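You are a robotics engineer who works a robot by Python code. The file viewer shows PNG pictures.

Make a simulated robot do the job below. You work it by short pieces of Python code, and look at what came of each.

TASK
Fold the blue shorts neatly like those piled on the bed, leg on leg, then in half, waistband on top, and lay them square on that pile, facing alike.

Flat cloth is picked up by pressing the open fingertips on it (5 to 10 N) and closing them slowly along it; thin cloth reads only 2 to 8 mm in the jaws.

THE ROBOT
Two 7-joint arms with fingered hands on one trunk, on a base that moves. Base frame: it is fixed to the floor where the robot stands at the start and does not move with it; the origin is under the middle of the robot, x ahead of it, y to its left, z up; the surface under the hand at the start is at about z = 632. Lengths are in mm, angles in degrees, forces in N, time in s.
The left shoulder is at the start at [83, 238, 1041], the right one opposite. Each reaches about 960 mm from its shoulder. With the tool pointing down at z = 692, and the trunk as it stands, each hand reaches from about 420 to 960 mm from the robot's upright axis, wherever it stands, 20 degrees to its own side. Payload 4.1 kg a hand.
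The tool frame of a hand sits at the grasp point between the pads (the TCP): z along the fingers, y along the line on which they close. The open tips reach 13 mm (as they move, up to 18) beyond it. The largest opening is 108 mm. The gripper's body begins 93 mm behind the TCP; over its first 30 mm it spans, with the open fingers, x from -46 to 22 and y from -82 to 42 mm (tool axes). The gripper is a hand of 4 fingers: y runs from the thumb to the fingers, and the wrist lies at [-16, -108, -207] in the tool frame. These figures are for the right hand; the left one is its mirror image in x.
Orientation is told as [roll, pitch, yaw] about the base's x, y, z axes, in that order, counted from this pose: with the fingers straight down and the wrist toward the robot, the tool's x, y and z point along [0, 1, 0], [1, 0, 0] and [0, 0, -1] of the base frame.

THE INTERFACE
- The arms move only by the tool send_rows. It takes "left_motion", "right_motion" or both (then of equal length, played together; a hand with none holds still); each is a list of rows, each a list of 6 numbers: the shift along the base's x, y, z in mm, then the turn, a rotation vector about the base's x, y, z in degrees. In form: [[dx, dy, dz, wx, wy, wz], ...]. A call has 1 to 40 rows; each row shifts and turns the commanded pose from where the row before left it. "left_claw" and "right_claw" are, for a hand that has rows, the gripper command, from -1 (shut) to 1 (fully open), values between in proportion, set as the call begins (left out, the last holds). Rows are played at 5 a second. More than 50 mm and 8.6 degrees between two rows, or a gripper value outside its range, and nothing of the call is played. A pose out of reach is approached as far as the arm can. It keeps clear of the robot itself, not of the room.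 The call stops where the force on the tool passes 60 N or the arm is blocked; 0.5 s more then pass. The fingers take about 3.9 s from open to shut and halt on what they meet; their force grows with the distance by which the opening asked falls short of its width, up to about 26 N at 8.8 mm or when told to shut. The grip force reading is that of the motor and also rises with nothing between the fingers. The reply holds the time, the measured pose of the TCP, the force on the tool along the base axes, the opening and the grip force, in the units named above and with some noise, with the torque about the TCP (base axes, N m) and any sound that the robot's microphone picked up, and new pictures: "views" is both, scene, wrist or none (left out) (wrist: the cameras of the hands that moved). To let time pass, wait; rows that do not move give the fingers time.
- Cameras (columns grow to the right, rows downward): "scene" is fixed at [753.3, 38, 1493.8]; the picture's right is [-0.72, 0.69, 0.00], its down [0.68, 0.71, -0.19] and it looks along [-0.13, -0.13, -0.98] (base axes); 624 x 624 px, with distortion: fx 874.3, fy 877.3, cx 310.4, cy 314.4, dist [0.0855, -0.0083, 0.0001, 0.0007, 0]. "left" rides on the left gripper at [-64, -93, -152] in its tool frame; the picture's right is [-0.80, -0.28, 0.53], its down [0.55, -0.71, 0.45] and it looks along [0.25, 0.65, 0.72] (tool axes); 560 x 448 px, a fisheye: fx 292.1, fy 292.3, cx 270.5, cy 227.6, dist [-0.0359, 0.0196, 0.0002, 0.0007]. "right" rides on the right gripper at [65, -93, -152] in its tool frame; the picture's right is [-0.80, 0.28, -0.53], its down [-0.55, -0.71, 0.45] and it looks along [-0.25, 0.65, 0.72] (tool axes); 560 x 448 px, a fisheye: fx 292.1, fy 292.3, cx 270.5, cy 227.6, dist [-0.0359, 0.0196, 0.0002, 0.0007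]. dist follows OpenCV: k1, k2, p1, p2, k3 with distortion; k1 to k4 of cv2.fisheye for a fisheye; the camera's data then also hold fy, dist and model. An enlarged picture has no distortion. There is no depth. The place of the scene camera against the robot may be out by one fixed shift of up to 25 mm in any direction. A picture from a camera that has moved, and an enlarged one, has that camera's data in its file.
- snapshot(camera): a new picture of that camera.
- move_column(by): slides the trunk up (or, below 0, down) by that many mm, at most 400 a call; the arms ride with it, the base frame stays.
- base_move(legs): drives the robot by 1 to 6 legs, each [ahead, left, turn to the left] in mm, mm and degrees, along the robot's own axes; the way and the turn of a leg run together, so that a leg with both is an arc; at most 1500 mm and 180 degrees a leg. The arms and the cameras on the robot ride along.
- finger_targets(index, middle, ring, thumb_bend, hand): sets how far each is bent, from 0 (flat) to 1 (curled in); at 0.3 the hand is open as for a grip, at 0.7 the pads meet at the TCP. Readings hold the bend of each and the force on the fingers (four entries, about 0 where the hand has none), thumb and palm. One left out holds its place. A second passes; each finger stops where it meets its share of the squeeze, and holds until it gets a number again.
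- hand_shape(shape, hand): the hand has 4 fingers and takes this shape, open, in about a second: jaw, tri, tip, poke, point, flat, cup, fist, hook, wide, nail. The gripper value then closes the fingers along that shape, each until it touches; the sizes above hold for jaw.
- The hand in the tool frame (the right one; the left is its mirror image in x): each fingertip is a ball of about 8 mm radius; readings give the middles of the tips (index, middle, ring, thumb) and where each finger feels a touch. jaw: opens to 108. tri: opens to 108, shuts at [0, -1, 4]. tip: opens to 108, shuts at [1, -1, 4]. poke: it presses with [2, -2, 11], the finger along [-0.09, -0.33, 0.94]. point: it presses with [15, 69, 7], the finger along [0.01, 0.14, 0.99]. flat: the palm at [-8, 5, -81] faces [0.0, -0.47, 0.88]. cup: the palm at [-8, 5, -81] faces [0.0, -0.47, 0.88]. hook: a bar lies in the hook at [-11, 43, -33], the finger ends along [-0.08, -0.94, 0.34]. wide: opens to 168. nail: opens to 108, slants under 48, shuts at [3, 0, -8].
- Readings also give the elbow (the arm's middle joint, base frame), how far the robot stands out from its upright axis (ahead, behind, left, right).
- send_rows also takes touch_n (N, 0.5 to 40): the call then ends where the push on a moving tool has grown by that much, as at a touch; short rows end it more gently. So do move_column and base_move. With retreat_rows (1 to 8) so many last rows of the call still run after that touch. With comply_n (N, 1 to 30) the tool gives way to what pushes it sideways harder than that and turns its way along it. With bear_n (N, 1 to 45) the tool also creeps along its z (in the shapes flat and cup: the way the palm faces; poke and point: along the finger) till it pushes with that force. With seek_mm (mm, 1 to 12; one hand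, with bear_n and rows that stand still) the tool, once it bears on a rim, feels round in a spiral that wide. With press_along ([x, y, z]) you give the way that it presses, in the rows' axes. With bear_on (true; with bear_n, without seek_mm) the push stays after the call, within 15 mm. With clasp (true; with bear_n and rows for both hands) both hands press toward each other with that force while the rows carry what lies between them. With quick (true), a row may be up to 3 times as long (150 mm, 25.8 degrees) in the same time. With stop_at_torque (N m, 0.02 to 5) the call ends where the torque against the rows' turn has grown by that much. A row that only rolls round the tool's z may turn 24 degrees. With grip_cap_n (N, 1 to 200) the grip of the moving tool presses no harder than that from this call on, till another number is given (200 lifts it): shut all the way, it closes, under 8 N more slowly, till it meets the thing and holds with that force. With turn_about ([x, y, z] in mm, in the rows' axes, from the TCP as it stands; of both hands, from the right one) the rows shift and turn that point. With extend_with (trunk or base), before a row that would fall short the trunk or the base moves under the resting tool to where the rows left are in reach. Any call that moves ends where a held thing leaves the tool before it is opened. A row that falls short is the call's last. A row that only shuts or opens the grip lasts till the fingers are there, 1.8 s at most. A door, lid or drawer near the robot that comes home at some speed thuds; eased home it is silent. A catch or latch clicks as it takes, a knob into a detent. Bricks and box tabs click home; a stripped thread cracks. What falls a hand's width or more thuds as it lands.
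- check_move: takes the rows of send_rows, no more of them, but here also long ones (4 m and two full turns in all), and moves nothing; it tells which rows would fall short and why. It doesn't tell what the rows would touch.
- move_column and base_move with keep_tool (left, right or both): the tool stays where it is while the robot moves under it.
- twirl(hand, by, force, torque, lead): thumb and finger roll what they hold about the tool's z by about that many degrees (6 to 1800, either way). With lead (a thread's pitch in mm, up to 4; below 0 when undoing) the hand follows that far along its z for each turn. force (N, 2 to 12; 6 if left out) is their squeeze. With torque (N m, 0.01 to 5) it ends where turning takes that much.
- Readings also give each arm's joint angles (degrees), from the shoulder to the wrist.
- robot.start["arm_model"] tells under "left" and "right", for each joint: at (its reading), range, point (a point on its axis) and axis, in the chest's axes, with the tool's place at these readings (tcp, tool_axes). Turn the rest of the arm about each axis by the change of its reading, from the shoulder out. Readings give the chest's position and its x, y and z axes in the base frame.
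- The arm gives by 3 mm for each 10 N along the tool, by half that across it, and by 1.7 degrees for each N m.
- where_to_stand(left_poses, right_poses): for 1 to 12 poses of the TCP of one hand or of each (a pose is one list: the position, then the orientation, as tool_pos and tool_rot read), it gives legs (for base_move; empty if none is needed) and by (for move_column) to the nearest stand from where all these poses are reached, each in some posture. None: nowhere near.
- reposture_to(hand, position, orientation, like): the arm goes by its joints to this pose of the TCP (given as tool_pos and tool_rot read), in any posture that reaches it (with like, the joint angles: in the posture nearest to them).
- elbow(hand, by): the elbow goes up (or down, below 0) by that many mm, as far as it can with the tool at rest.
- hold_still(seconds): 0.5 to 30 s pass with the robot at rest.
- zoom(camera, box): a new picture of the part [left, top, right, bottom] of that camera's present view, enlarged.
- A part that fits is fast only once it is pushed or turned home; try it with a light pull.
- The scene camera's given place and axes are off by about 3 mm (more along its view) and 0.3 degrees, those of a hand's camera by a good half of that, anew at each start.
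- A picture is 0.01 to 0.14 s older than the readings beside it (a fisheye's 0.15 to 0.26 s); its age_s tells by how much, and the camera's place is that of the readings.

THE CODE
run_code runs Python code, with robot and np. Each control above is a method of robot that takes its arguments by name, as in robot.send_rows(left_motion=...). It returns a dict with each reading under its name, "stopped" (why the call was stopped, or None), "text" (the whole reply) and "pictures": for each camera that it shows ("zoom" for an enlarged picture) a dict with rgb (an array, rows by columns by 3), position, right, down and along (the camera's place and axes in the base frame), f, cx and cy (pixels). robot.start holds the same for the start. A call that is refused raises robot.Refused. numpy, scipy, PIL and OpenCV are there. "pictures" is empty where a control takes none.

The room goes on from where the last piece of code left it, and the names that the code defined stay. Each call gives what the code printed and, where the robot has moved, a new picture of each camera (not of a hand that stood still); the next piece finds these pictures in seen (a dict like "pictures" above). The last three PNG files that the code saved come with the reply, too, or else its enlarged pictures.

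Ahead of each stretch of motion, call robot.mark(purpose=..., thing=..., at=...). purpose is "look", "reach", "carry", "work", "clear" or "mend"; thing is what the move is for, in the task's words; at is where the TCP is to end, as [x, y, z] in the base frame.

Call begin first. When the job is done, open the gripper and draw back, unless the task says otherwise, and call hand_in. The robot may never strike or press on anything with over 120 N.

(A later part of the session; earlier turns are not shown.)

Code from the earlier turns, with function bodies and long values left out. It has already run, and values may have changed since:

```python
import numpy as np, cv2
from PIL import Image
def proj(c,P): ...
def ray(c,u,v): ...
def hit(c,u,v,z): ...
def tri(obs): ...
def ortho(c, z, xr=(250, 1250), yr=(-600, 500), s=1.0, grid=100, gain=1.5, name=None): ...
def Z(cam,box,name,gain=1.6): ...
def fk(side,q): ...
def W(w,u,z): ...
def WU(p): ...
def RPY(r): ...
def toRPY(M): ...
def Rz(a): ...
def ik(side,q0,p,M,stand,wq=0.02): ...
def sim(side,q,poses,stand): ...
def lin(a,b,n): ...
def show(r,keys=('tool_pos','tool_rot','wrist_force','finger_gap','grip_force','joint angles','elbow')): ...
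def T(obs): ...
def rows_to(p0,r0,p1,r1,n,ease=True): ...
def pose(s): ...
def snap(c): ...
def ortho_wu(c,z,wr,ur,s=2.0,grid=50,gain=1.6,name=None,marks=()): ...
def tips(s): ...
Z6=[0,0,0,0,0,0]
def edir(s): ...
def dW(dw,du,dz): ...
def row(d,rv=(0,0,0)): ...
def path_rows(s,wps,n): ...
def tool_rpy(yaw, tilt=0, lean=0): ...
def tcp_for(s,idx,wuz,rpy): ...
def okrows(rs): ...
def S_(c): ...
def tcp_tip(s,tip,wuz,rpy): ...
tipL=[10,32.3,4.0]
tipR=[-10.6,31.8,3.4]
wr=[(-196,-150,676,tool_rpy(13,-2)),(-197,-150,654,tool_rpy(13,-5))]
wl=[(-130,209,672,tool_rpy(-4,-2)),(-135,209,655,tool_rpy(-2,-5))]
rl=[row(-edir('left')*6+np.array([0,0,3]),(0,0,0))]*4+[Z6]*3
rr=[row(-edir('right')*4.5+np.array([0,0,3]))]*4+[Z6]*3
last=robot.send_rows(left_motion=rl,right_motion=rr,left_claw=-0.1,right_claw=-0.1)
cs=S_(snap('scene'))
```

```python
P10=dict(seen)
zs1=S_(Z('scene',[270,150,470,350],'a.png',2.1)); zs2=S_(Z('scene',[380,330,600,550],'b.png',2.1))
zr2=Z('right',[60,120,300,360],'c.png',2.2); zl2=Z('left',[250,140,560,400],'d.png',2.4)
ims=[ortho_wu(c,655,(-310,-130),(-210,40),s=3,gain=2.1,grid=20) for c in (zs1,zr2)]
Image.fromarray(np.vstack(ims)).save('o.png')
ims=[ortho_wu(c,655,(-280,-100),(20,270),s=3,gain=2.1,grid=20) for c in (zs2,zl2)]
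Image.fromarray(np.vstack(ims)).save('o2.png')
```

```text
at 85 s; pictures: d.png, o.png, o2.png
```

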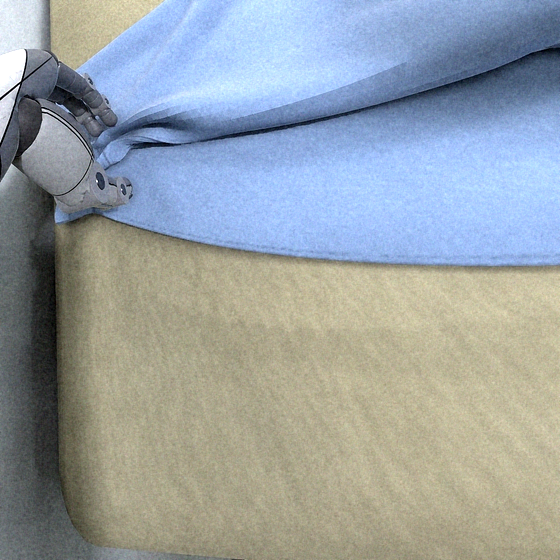

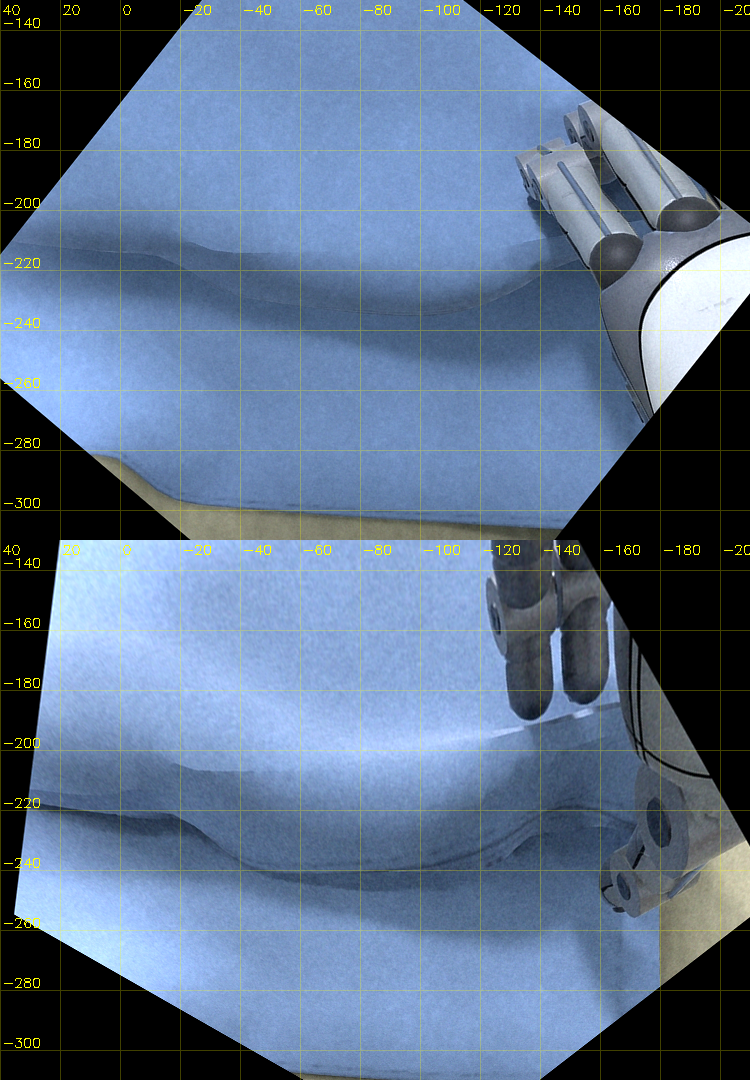

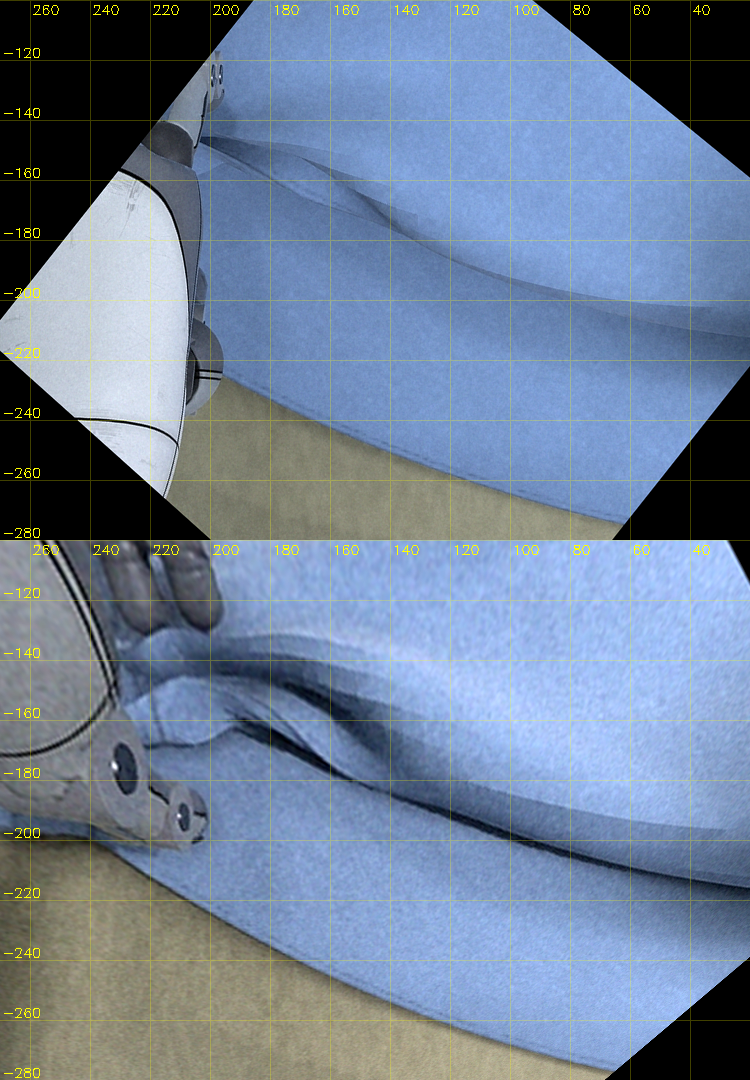

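```python
robot.mark(purpose='mend',thing='side seam of the blue shorts',at=list(tcp_tip('right',tipR,(-290,-95,646),tool_rpy(-3,12))))
a=tool_rpy(-14,12); b=tool_rpy(-3,12)
wl=[(tcp_tip('left',tipL,(-138,200,686),tool_rpy(-6,2)),tool_rpy(-6,2)),(tcp_tip('left',tipL,(-164,140,686),tool_rpy(-12,10)),tool_rpy(-12,10)),(tcp_tip('left',tipL,(-176,126,652),a),a)]
wr=[(tcp_tip('right',tipR,(-190,-142,686),tool_rpy(8,2)),tool_rpy(8,2)),(tcp_tip('right',tipR,(-214,-104,686),tool_rpy(0,10)),tool_rpy(0,10)),(tcp_tip('right',tipR,(-225,-96,652),b),b)]
rl=path_rows('left',wl,9); rr=path_rows('right',wr,9)
ck=robot.check_move(left_motion=rl+[row(dW(-75,0,-7))],right_motion=rr+[row(dW(-75,0,-7))])['text']; print(ck[:40],okrows(rl),okrows(rr))
last=robot.send_rows(left_motion=rl,right_motion=rr)
last=robot.send_rows(left_motion=[Z6]*6,right_motion=[Z6]*6,bear_n=4); show(last)
print(np.array(tips('left')),np.array(tips('right')))
cs=S_(snap('scene')); ortho_wu(cs,642,(-380,120),(-300,330),s=1.5,name='o.png',marks=tips('left')+tips('right'))
zl=Z('left',[200,180,400,380],'zl.png',2.3); zr=Z('right',[150,170,350,370],'zr.png',2.2)
```

```text
every row is in reach
left fingertips at True True
t 89.0 stopped None base [122.8, -115.8, 8.9] chest [125.9, -112.5, 1065.4]
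  left {'tool_pos': [599.7, 111.8, 655.3], 'tool_rot': [0.2, 11.9, -13.9], 'wrist_force': [2.0, -0.6, 3.4], 'finger_gap': 47.3, 'grip_force': 0.0, 'joint angles': [13.9, 17.5, -28.2, 122.9, 16.9, -100.0, 18.7], 'elbow': [264.0, 247.0, 714.0]} | wu [-209.4  121.   655.3] elb wu [-556.1  224.6  714. ]
  right {'tool_pos': [532.8, -90.2, 654.1], 'tool_rot': [0.0, 12.0, -2.9], 'wrist_force': [0.1, 0.6, 3.9], 'finger_gap': 49.5, 'grip_force': 0.0, 'joint angles': [71.3, 32.8, -90.1, 120.1, -134.9, 89.4, -61.8], 'elbow': [617.0, -382.0, 986.0]} | wu [-257.3  -86.3  654.1] elb wu [-146.5 -369.1  986. ]
[[-181.2  108.5  644.1]
 [-177.5  127.   644. ]
 [-173.   143.9  648.6]
 [-240.3  128.5  658.7]] [[-226.8  -76.2  643.6]
 [-226.2  -95.2  643.1]
 [-223.7 -112.7  646.8]
 [-290.3  -90.6  658.4]]
at 89 s; pictures: scene, right, left, o.png, zl.png, zr.png
```

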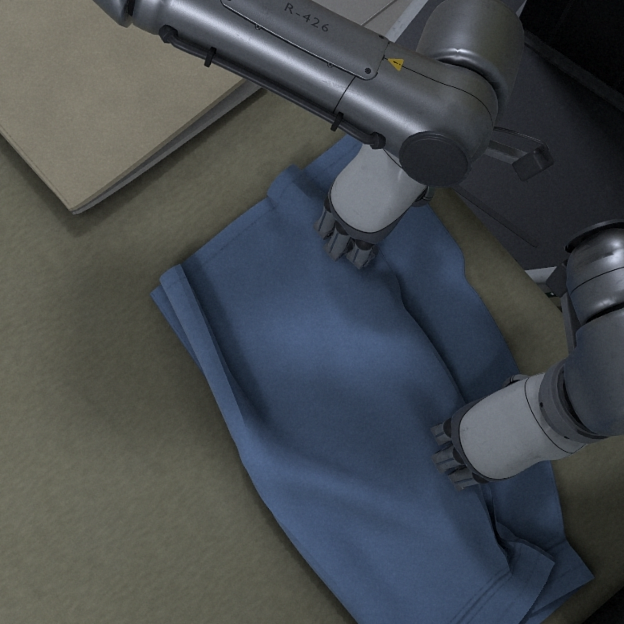

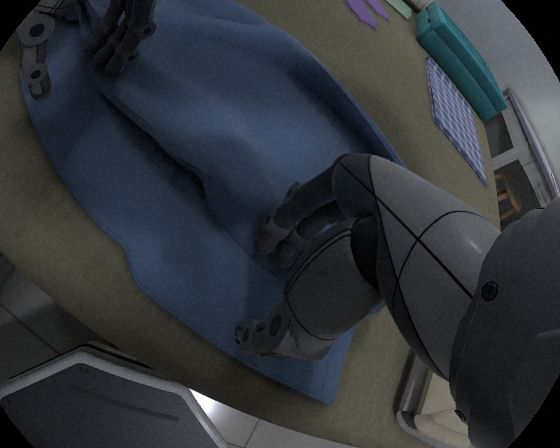

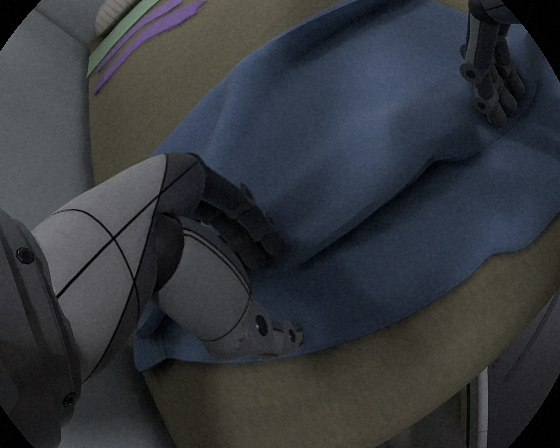

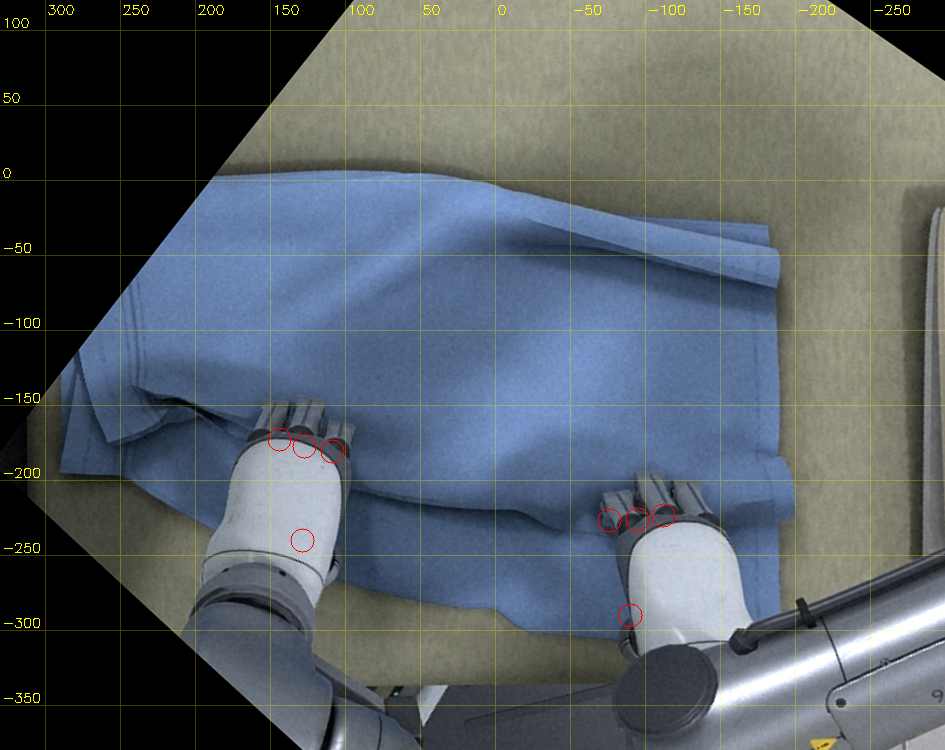

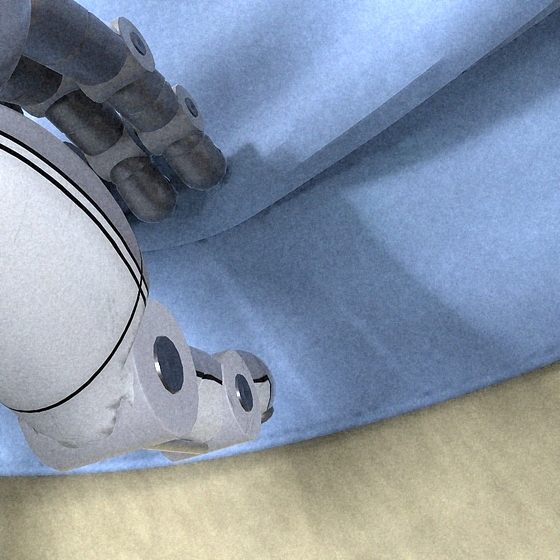

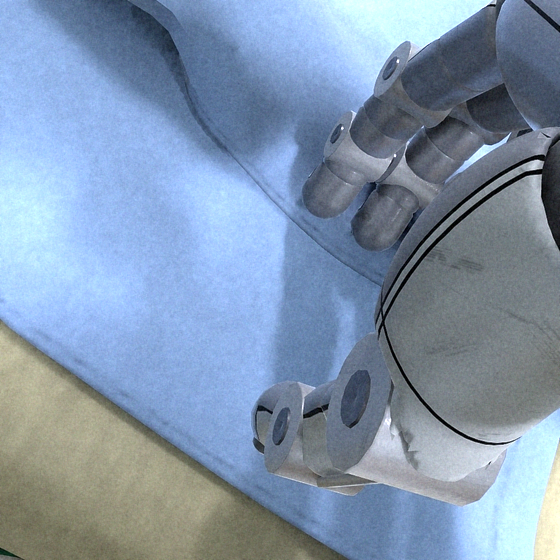

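```python
last=robot.send_rows(left_motion=[row(dW(-5,1.0,0.1))]*7,right_motion=[row(dW(-5,0,0.15))]*7); show(last)
print(np.array(tips('left')),np.array(tips('right')))
cs=S_(snap('scene')); ortho_wu(cs,642,(-380,120),(-300,330),s=1.5,name='o.png',marks=tips('left')+tips('right'))
zl=Z('left',[200,180,400,380],'zl.png',2.3); zr=Z('right',[150,170,350,370],'zr.png',2.2)
```

```text
t 90.9 stopped None base [122.8, -115.8, 8.9] chest [126.0, -112.4, 1065.3]
  left {'tool_pos': [565.2, 122.4, 655.1], 'tool_rot': [0.2, 12.0, -14.0], 'wrist_force': [5.3, 0.8, 1.9], 'finger_gap': 48.4, 'grip_force': 0.2, 'joint angles': [9.4, 19.2, -27.9, 128.5, 16.5, -101.0, 18.4], 'elbow': [232.0, 256.0, 709.0]} | wu [-244.7  128.3  655.1] elb wu [-588.8  230.6  709. ]
  right {'tool_pos': [497.3, -87.2, 654.1], 'tool_rot': [-0.1, 12.1, -2.9], 'wrist_force': [1.3, -0.4, 1.8], 'finger_gap': 49.3, 'grip_force': 0.1, 'joint angles': [70.4, 29.5, -90.7, 123.6, -135.8, 94.0, -56.9], 'elbow': [615.0, -364.0, 972.0]} | wu [-293.   -86.6  654.1] elb wu [-150.2 -351.4  972. ]
[[-216.4  114.8  644.2]
 [-212.8  134.3  643.7]
 [-208.3  151.2  648.3]
 [-275.6  135.9  658.6]] [[-262.5  -76.5  643.6]
 [-261.9  -95.5  643. ]
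 [-259.3 -112.9  646.8]
 [-325.9  -90.9  658.4]]
at 91 s; pictures: scene, right, left, o.png, zl.png, zr.png
```

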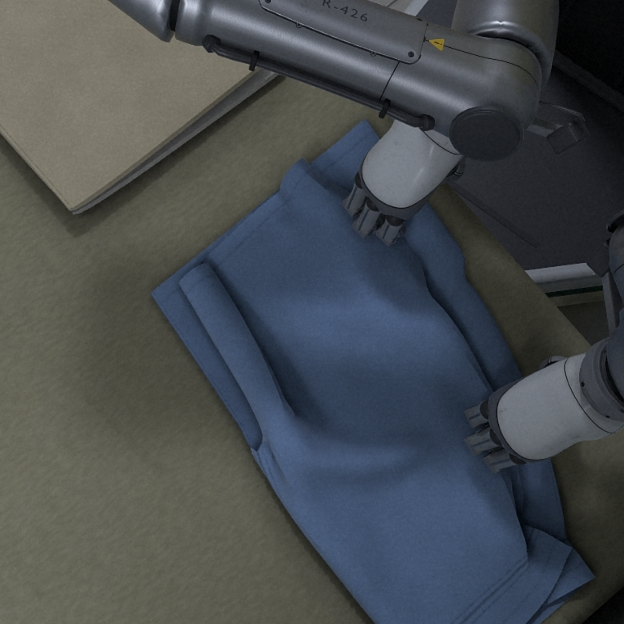

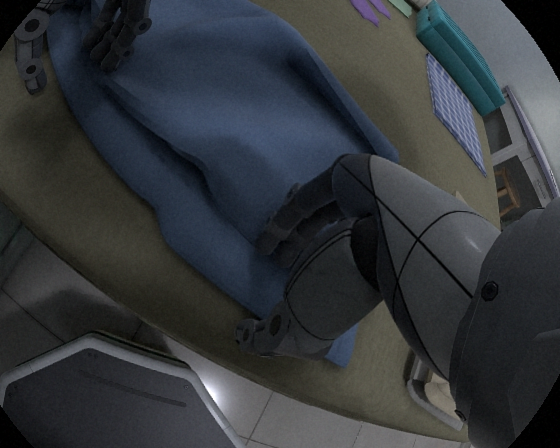

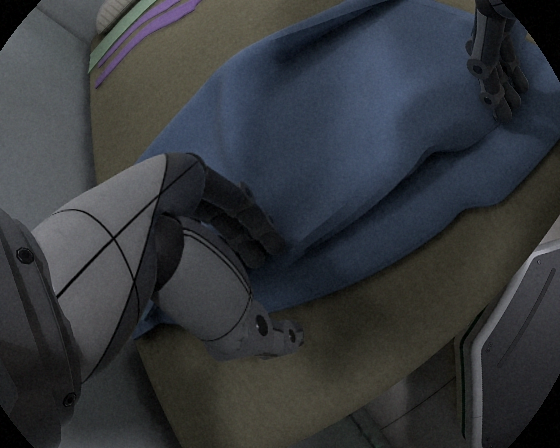

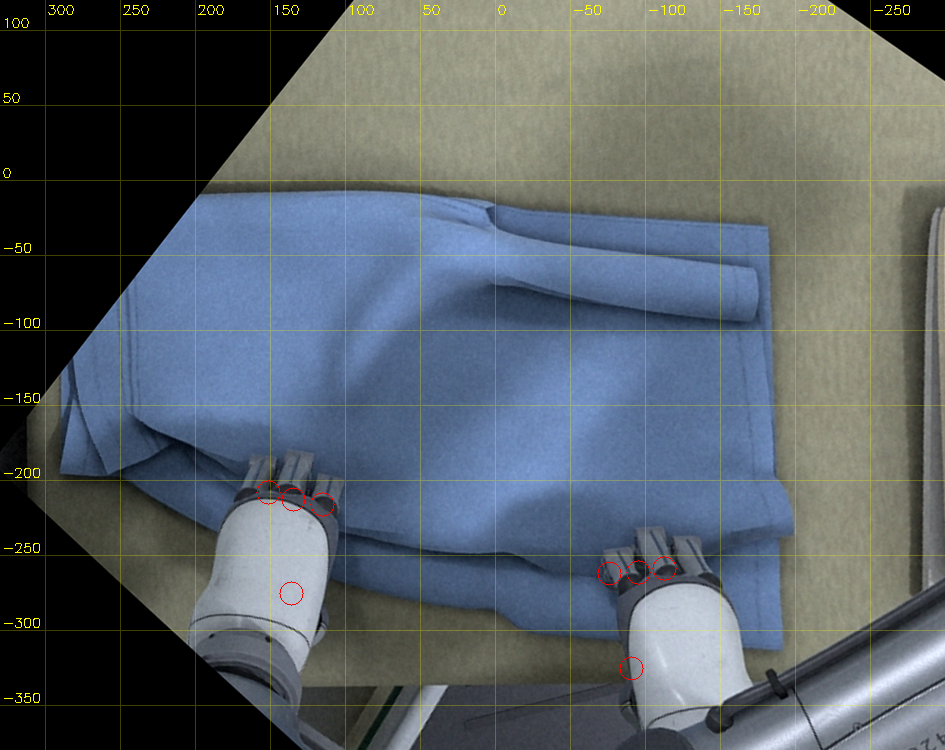

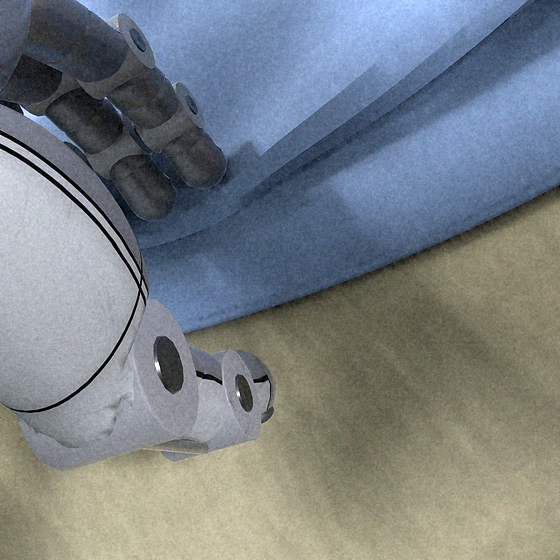

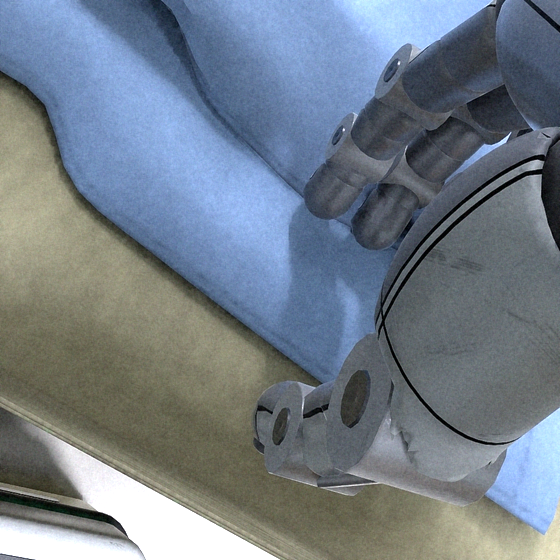

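```python
P11=dict(seen)
a=S_(Z('scene',[145,225,255,335],'a.png',2.1)); b=S_(Z('scene',[215,380,335,500],'b.png',2.1)); c=Z('right',[260,20,420,180],'c.png',2.3)
```

```text
at 91 s; pictures: a.png, b.png, c.png
```

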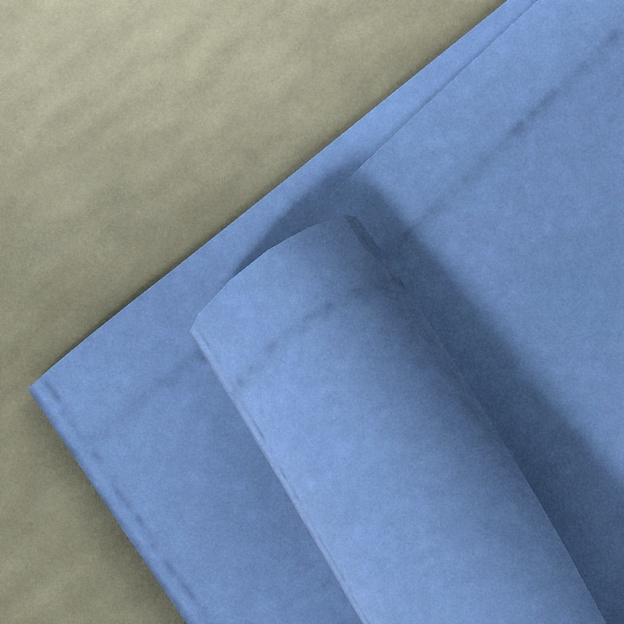

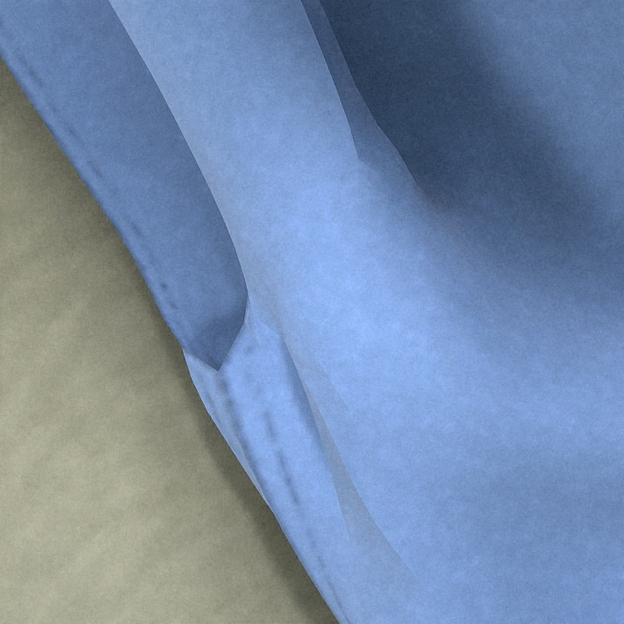

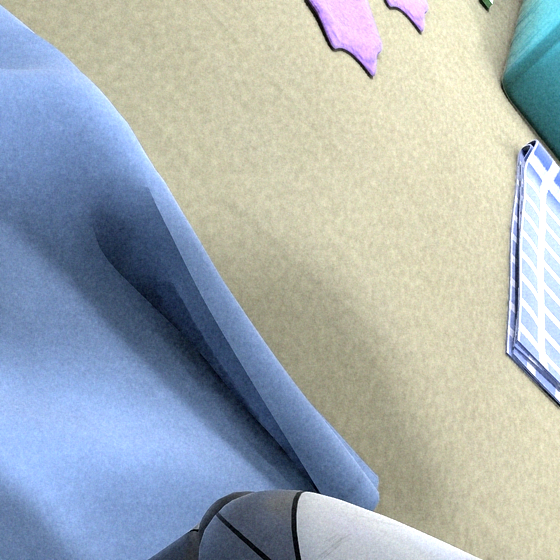

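```python
b=tool_rpy(72,0)
wr=[(W(-262,-84,700),tool_rpy(8,8)),(W(-150,-50,722),tool_rpy(34,4)),(W(-55,40,718),tool_rpy(60,0)),(W(-42,88,664),b)]
rr=path_rows('right',wr,14)
ck=robot.check_move(right_motion=rr+[row(dW(10,0,-15))])['text']; print(ck,okrows(rr))
if ck.startswith('every') and okrows(rr):
    robot.mark(purpose='mend',thing='fold of the blue shorts',at=list(W(-42,88,649)))
    last=robot.send_rows(right_motion=rr)
    last=robot.send_rows(left_motion=[Z6]*7,right_motion=[Z6]*7,bear_n=5); show(last)
    print(np.array(tips('left')),np.array(tips('right')))
    cs=S_(snap('scene')); ortho_wu(cs,642,(-380,120),(-300,330),s=1.5,name='o.png',marks=tips('left')+tips('right'))
```

```text
every row is in reach
right fingertips at the last pose, as now bent (base frame): [[775.0, 96.0, 644.0], [793.0, 90.0, 644.0], [810.0, 85.0, 647.0], [766.0, 30.0, 645.0]] False
at 91 s; pictures: scene
```

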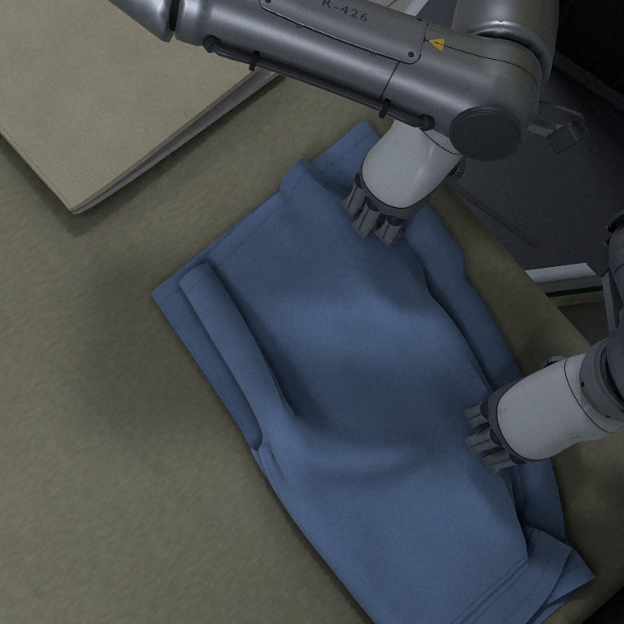

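```python
def auto(wl=None,wr=None,n=4):
    while True:
        rl=path_rows('left',wl,n) if wl else None; rr=path_rows('right',wr,n) if wr else None
        if all(okrows(r) for r in (rl,rr) if r): break
        n+=1
    kw={}
    if rl: kw['left_motion']=rl
    if rr: kw['right_motion']=rr
    return kw
def go(wl=None,wr=None,n=4,**k):
    global last
    kw=auto(wl,wr,n); ck=robot.check_move(**kw)['text']
    if not ck.startswith('every'): print(ck); return False
    last=robot.send_rows(**kw,**k); return last['stopped'] is None
def top(name='o.png',z=642,wr=(-380,120),ur=(-300,330),mk=True):
    global cs
    cs=S_(snap('scene')); ortho_wu(cs,z,wr,ur,s=1.5,name=name,marks=(tips('left')+tips('right')) if mk else ())
wr=[(W(-278,-84,700),tool_rpy(10,9)),(W(-165,-50,726),tool_rpy(32,4)),(W(-58,40,720),tool_rpy(54,0)),(W(-42,88,662),b)]
robot.mark(purpose='mend',thing='fold of the blue shorts',at=list(W(-42,88,649)))
if go(wr=wr,n=12):
    last=robot.send_rows(left_motion=[Z6]*7,right_motion=[Z6]*7,bear_n=5)
show(last); print(np.array(tips('left')),np.array(tips('right'))); top()
```

```text
t 97.4 stopped None base [122.8, -115.8, 8.9] chest [126.1, -111.7, 1065.3]
  left {'tool_pos': [564.8, 123.1, 654.6], 'tool_rot': [0.1, 11.8, -14.0], 'wrist_force': [3.1, -0.3, 4.8], 'finger_gap': 48.2, 'grip_force': 0.0, 'joint angles': [9.2, 19.3, -27.9, 128.6, 16.5, -100.7, 18.3], 'elbow': [231.0, 256.0, 709.0]} | wu [-245.2  129.   654.6] elb wu [-589.8  230.5  709. ]
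  right {'tool_pos': [764.0, 63.9, 649.7], 'tool_rot': [0.0, 0.1, 72.0], 'wrist_force': [0.2, -0.2, 0.8], 'finger_gap': 49.1, 'grip_force': 0.0, 'joint angles': [105.2, 5.3, -143.2, 63.9, -136.6, -15.1, -88.1], 'elbow': [590.0, -160.0, 1133.0]} | wu [-41.3  88.5 649.7] elb wu [-193.9 -150.6 1133. ]
[[-215.6  116.4  643.6]
 [-213.3  135.   643.3]
 [-208.8  151.9  647.9]
 [-276.1  136.6  658. ]] [[-42.9 122.  645.8]
 [-24.3 117.7 645.2]
 [ -6.6 113.1 650.1]
 [-45.8  55.3 647.1]]
at 97 s; pictures: scene, right, o.png
```

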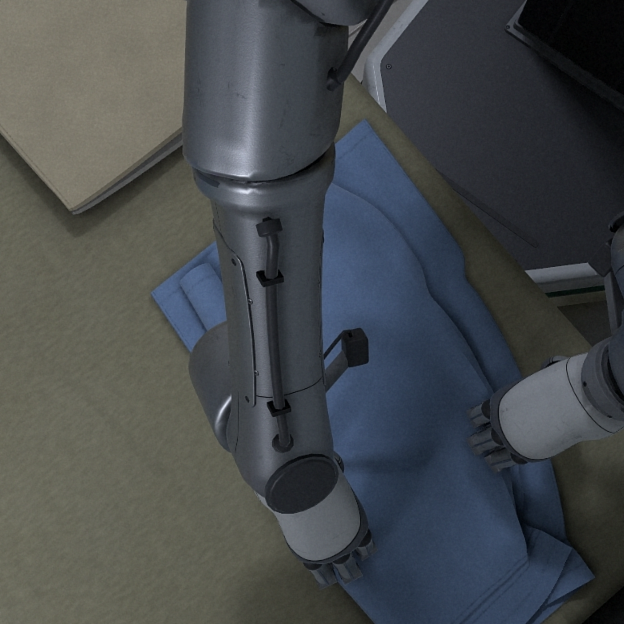

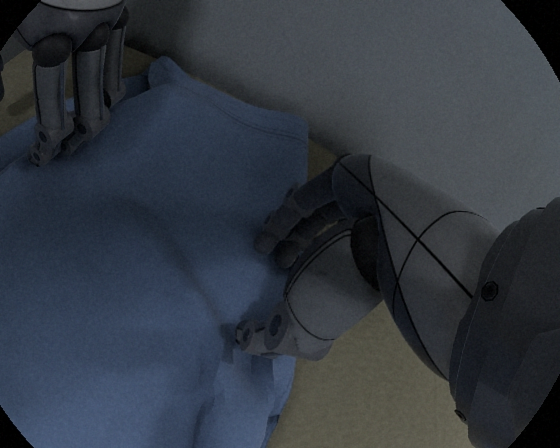

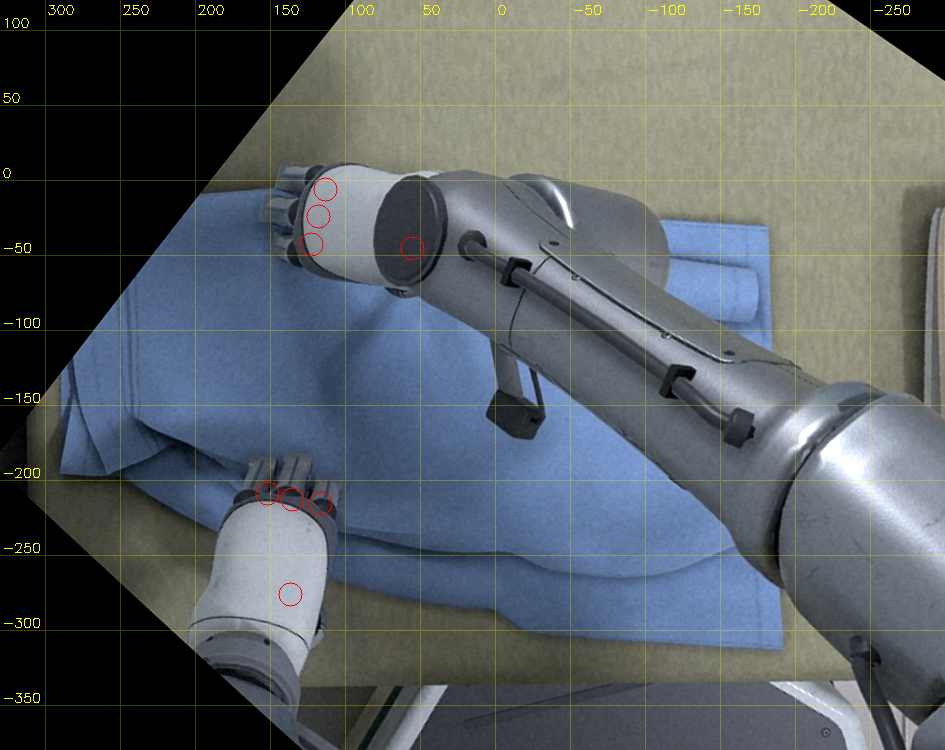

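```python
last=robot.send_rows(left_motion=[Z6]*3+[row(dW(-4.3,0.6,0))]*7,right_motion=[Z6]*3+[row(dW(1.7,0,0))]*7,bear_n=5)
show(last); print(np.array(tips('left')),np.array(tips('right'))); top()
zl=Z('left',[140,20,540,420],'zl.png',2.2); zr=Z('right',[0,0,448,448],'zr.png',2.0)
```

```text
t 100.0 stopped None base [122.8, -115.8, 8.9] chest [125.3, -111.5, 1065.4]
  left {'tool_pos': [535.2, 130.1, 655.2], 'tool_rot': [0.1, 12.1, -14.0], 'wrist_force': [1.6, -0.6, 1.0], 'finger_gap': 48.2, 'grip_force': 0.0, 'joint angles': [5.6, 20.5, -27.9, 132.9, 16.0, -101.7, 18.3], 'elbow': [204.0, 262.0, 706.0]} | wu [-275.3  133.2  655.2] elb wu [-617.3  234.   706. ]
  right {'tool_pos': [774.2, 63.9, 647.5], 'tool_rot': [0.1, 0.0, 72.1], 'wrist_force': [-3.6, 0.8, 6.0], 'finger_gap': 48.8, 'grip_force': 0.1, 'joint angles': [104.2, 4.5, -144.5, 60.9, -137.4, -17.1, -86.6], 'elbow': [590.0, -158.0, 1124.0]} | wu [-31.2  89.4 647.5] elb wu [-194.1 -148.6 1124. ]
[[-245.8  120.6  644. ]
 [-243.4  139.2  643.8]
 [-238.9  156.1  648.3]
 [-306.2  140.8  658.7]] [[-32.8 123.  643.7]
 [-14.9 117.5 643.4]
 [  2.3 115.  647.3]
 [-35.8  57.  643.3]]
at 100 s; pictures: scene, right, left, o.png, zl.png, zr.png
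```

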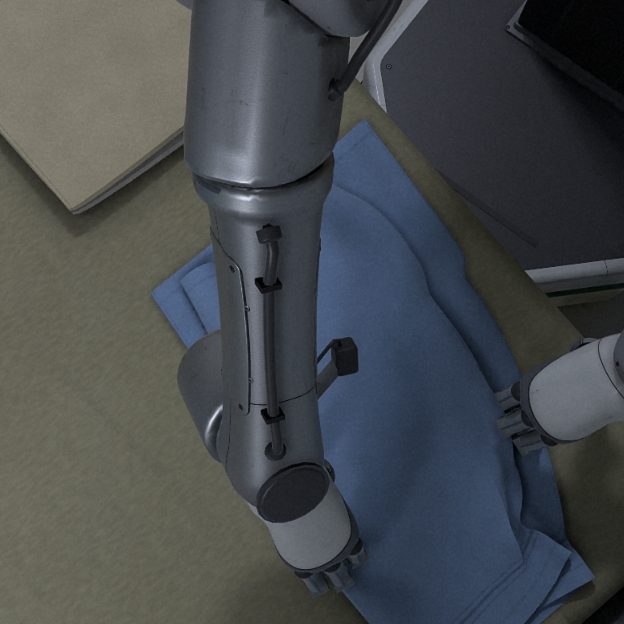

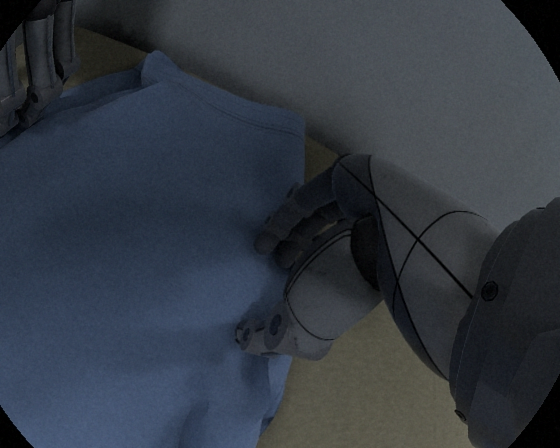

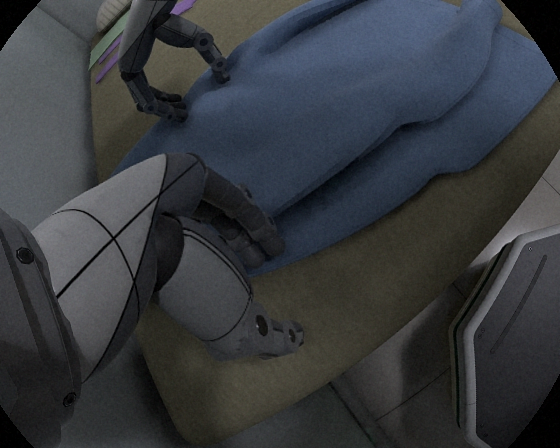

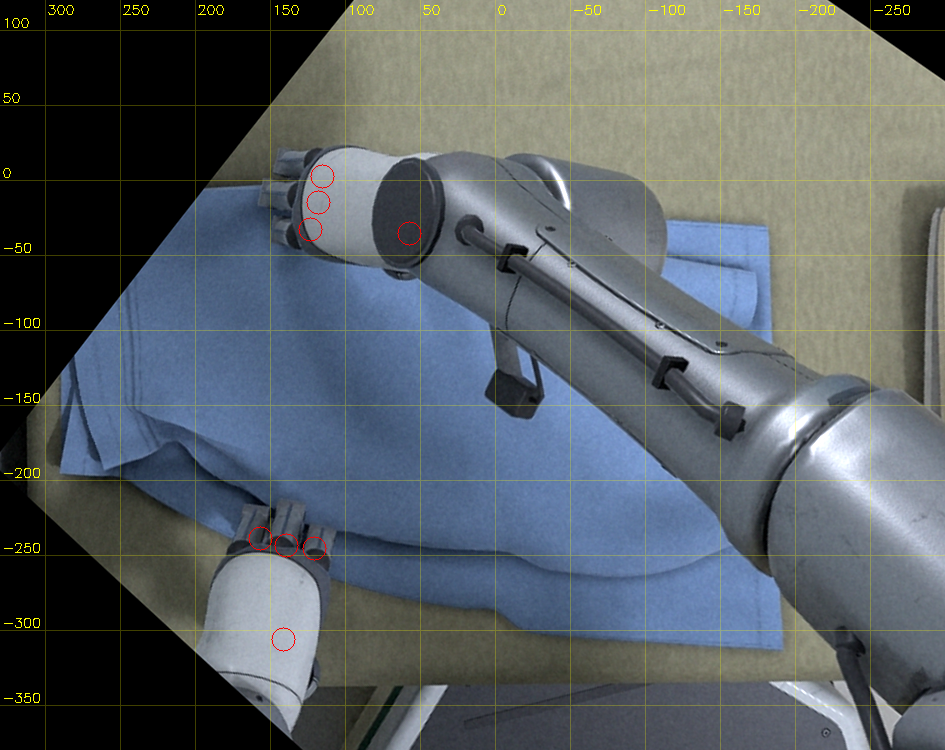

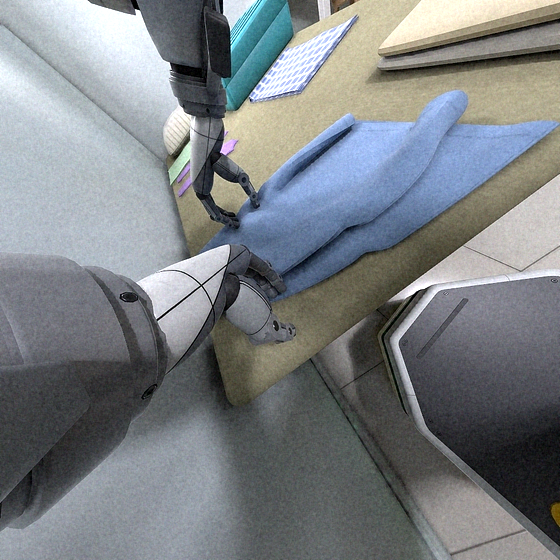

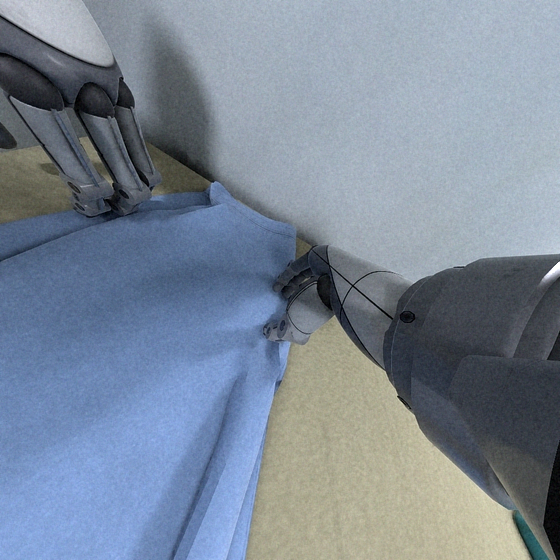

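```python
P12=dict(seen)
a=S_(Z('scene',[474,474,624,624],'a.png',2.2)); b=Z('right',[90,30,220,140],'b.png',2.6); c=Z('left',[380,0,540,150],'c.png',2.1)
```

```text
at 100 s; pictures: a.png, b.png, c.png
```

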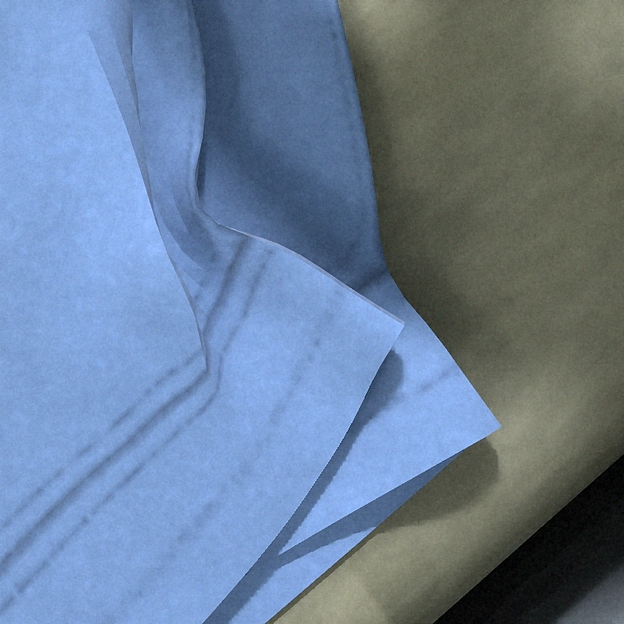

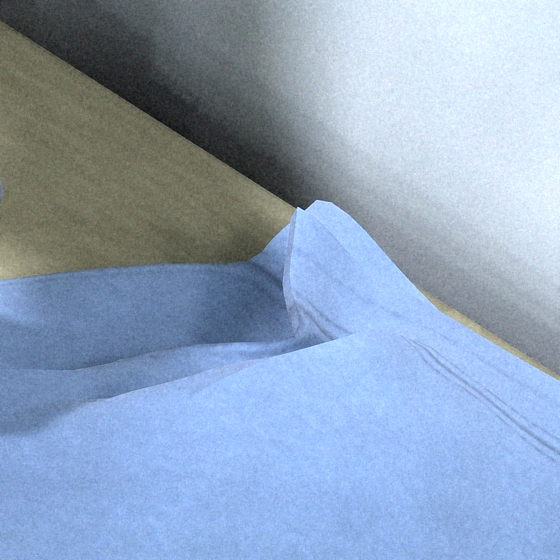

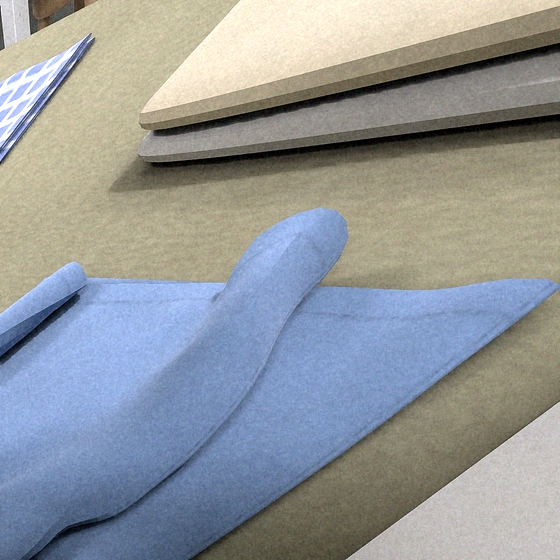

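```python
print('corner',T([(a,403,322),(b,297,207)]),'kink',T([(a,240,233),(b,292,305)]),'lower corner',T([(a,501,427),(b,325,201)]))
A=tool_rpy(18,12)
wl=[(tcp_tip('left',tipL,(-240,146,684),tool_rpy(-8,12)),tool_rpy(-8,12)),(tcp_tip('left',tipL,(-190,222,696),tool_rpy(10,12)),tool_rpy(10,12)),(tcp_tip('left',tipL,(-168,246,652),A),A)]
st=(122.8,-115.8,8.9,last['chest position'][2])
sim('left',np.array(last['left_joint angles']),[(*WU(p),r) for p,r in wl]+[(*WU(tcp_tip('left',tipL,(-186,275,644),tool_rpy(12,12))),tool_rpy(12,12))],st)
```

```text
corner (array([-189.1,  257.2,  657.6]), array([1.3, 1.3])) kink (array([-174.9,  221.1,  654.2]), array([0.4, 0.4])) lower corner (array([-192.5,  290.6,  645.1]), array([2.1, 2.1]))
l [-271.2  137.5  694.6] [ 0. 12. -8.] err 0.0 [   9.   19.  -25.  135.   16. -109.   23.] elb [-590.  227.  709.] wr [-333.  157.  920.]
l [-217.   204.2  706.6] [-0. 12. 10.] err 0.0 [  16.   19.  -17.  125.   13. -110.   31.] elb [-547.  236.  722.] wr [-282.  203.  932.]
l [-192.3  224.6  662.6] [ 0. 12. 18.] err 0.0 [  15.   18.  -17.  116.    9. -103.   35.] elb [-550.  230.  719.] wr [-256.  215.  888.]
l [-212.4  256.3  654.6] [-0. 12. 12.] err 0.0 [ 12.  22. -14. 118.  15. -99.  28.] elb [-578.  254.  722.] wr [-277.  253.  880.]
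at 100 s; pictures: none, as the robot has not moved
```

```python
robot.mark(purpose='mend',thing='waistband corner of the blue shorts',at=list(tcp_tip('left',tipL,(-184,275,644),tool_rpy(12,12))))
if go(wl=wl,n=9):
    last=robot.send_rows(left_motion=[Z6]*6,bear_n=5); show(last); print(np.array(tips('left')))
    p0,r0=pose('left'); t0=tips('left')[1]
    A2=tool_rpy(12,12); rl=rows_to(p0,r0,tcp_tip('left',last['left_fingertips'][1],(t0[0]-14,t0[1]+28,t0[2]-0.8),A2),A2,7)
    last=robot.send_rows(left_motion=rl); show(last); print(np.array(tips('left')))
top()
zl=Z('left',[180,170,420,410],'zl.png',2.4); zr=Z('right',[20,10,240,170],'zr.png',2.4)
```

```text
t 104.5 stopped None base [122.8, -115.8, 8.9] chest [125.7, -111.5, 1065.3]
  left {'tool_pos': [626.0, 212.3, 657.8], 'tool_rot': [0.2, 12.0, 18.0], 'wrist_force': [2.7, 1.9, 1.6], 'finger_gap': 48.0, 'grip_force': 0.0, 'joint angles': [14.3, 17.0, -17.5, 116.6, 7.5, -102.6, 34.6], 'elbow': [269.0, 249.0, 716.0]} | wu [-192.5  223.5  657.8] elb wu [-551.3  227.   716. ]
  right {'tool_pos': [774.6, 63.9, 647.8], 'tool_rot': [0.1, 0.0, 72.1], 'wrist_force': [-3.2, 1.1, 6.2], 'finger_gap': 47.7, 'grip_force': 0.1, 'joint angles': [104.3, 4.6, -144.5, 61.0, -137.4, -17.1, -86.6], 'elbow': [590.0, -158.0, 1125.0]} | wu [-30.8  89.4 647.8] elb wu [-194.1 -148.6 1125. ]
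[[-160.8  228.4  646.7]
 [-168.4  243.5  646.6]
 [-173.7  262.1  651. ]
 [-222.7  213.5  661.3]]
t 106.2 stopped None base [122.8, -115.8, 8.9] chest [125.5, -111.5, 1065.3]
  left {'tool_pos': [613.1, 243.4, 657.1], 'tool_rot': [-0.2, 11.7, 12.1], 'wrist_force': [3.0, -2.0, 3.4], 'finger_gap': 48.6, 'grip_force': 0.1, 'joint angles': [11.9, 20.9, -14.0, 118.6, 13.9, -99.8, 28.1], 'elbow': [249.0, 275.0, 720.0]} | wu [-208.2  253.3  657.1] elb wu [-573.6  251.1  720. ]
  right {'tool_pos': [774.6, 63.9, 647.8], 'tool_rot': [0.1, -0.1, 72.1], 'wrist_force': [-3.0, 1.4, 5.8], 'finger_gap': 48.0, 'grip_force': 0.2, 'joint angles': [104.2, 4.6, -144.4, 60.9, -137.4, -17.0, -86.7], 'elbow': [590.0, -158.0, 1125.0]} | wu [-30.8  89.4 647.8] elb wu [-194.1 -148.6 1125. ]
[[-176.6  253.2  646.7]
 [-182.2  272.   647. ]
 [-185.6  289.8  650.3]
 [-239.3  246.4  660.4]]
at 106 s; pictures: scene, left, o.png, zl.png, zr.png
```

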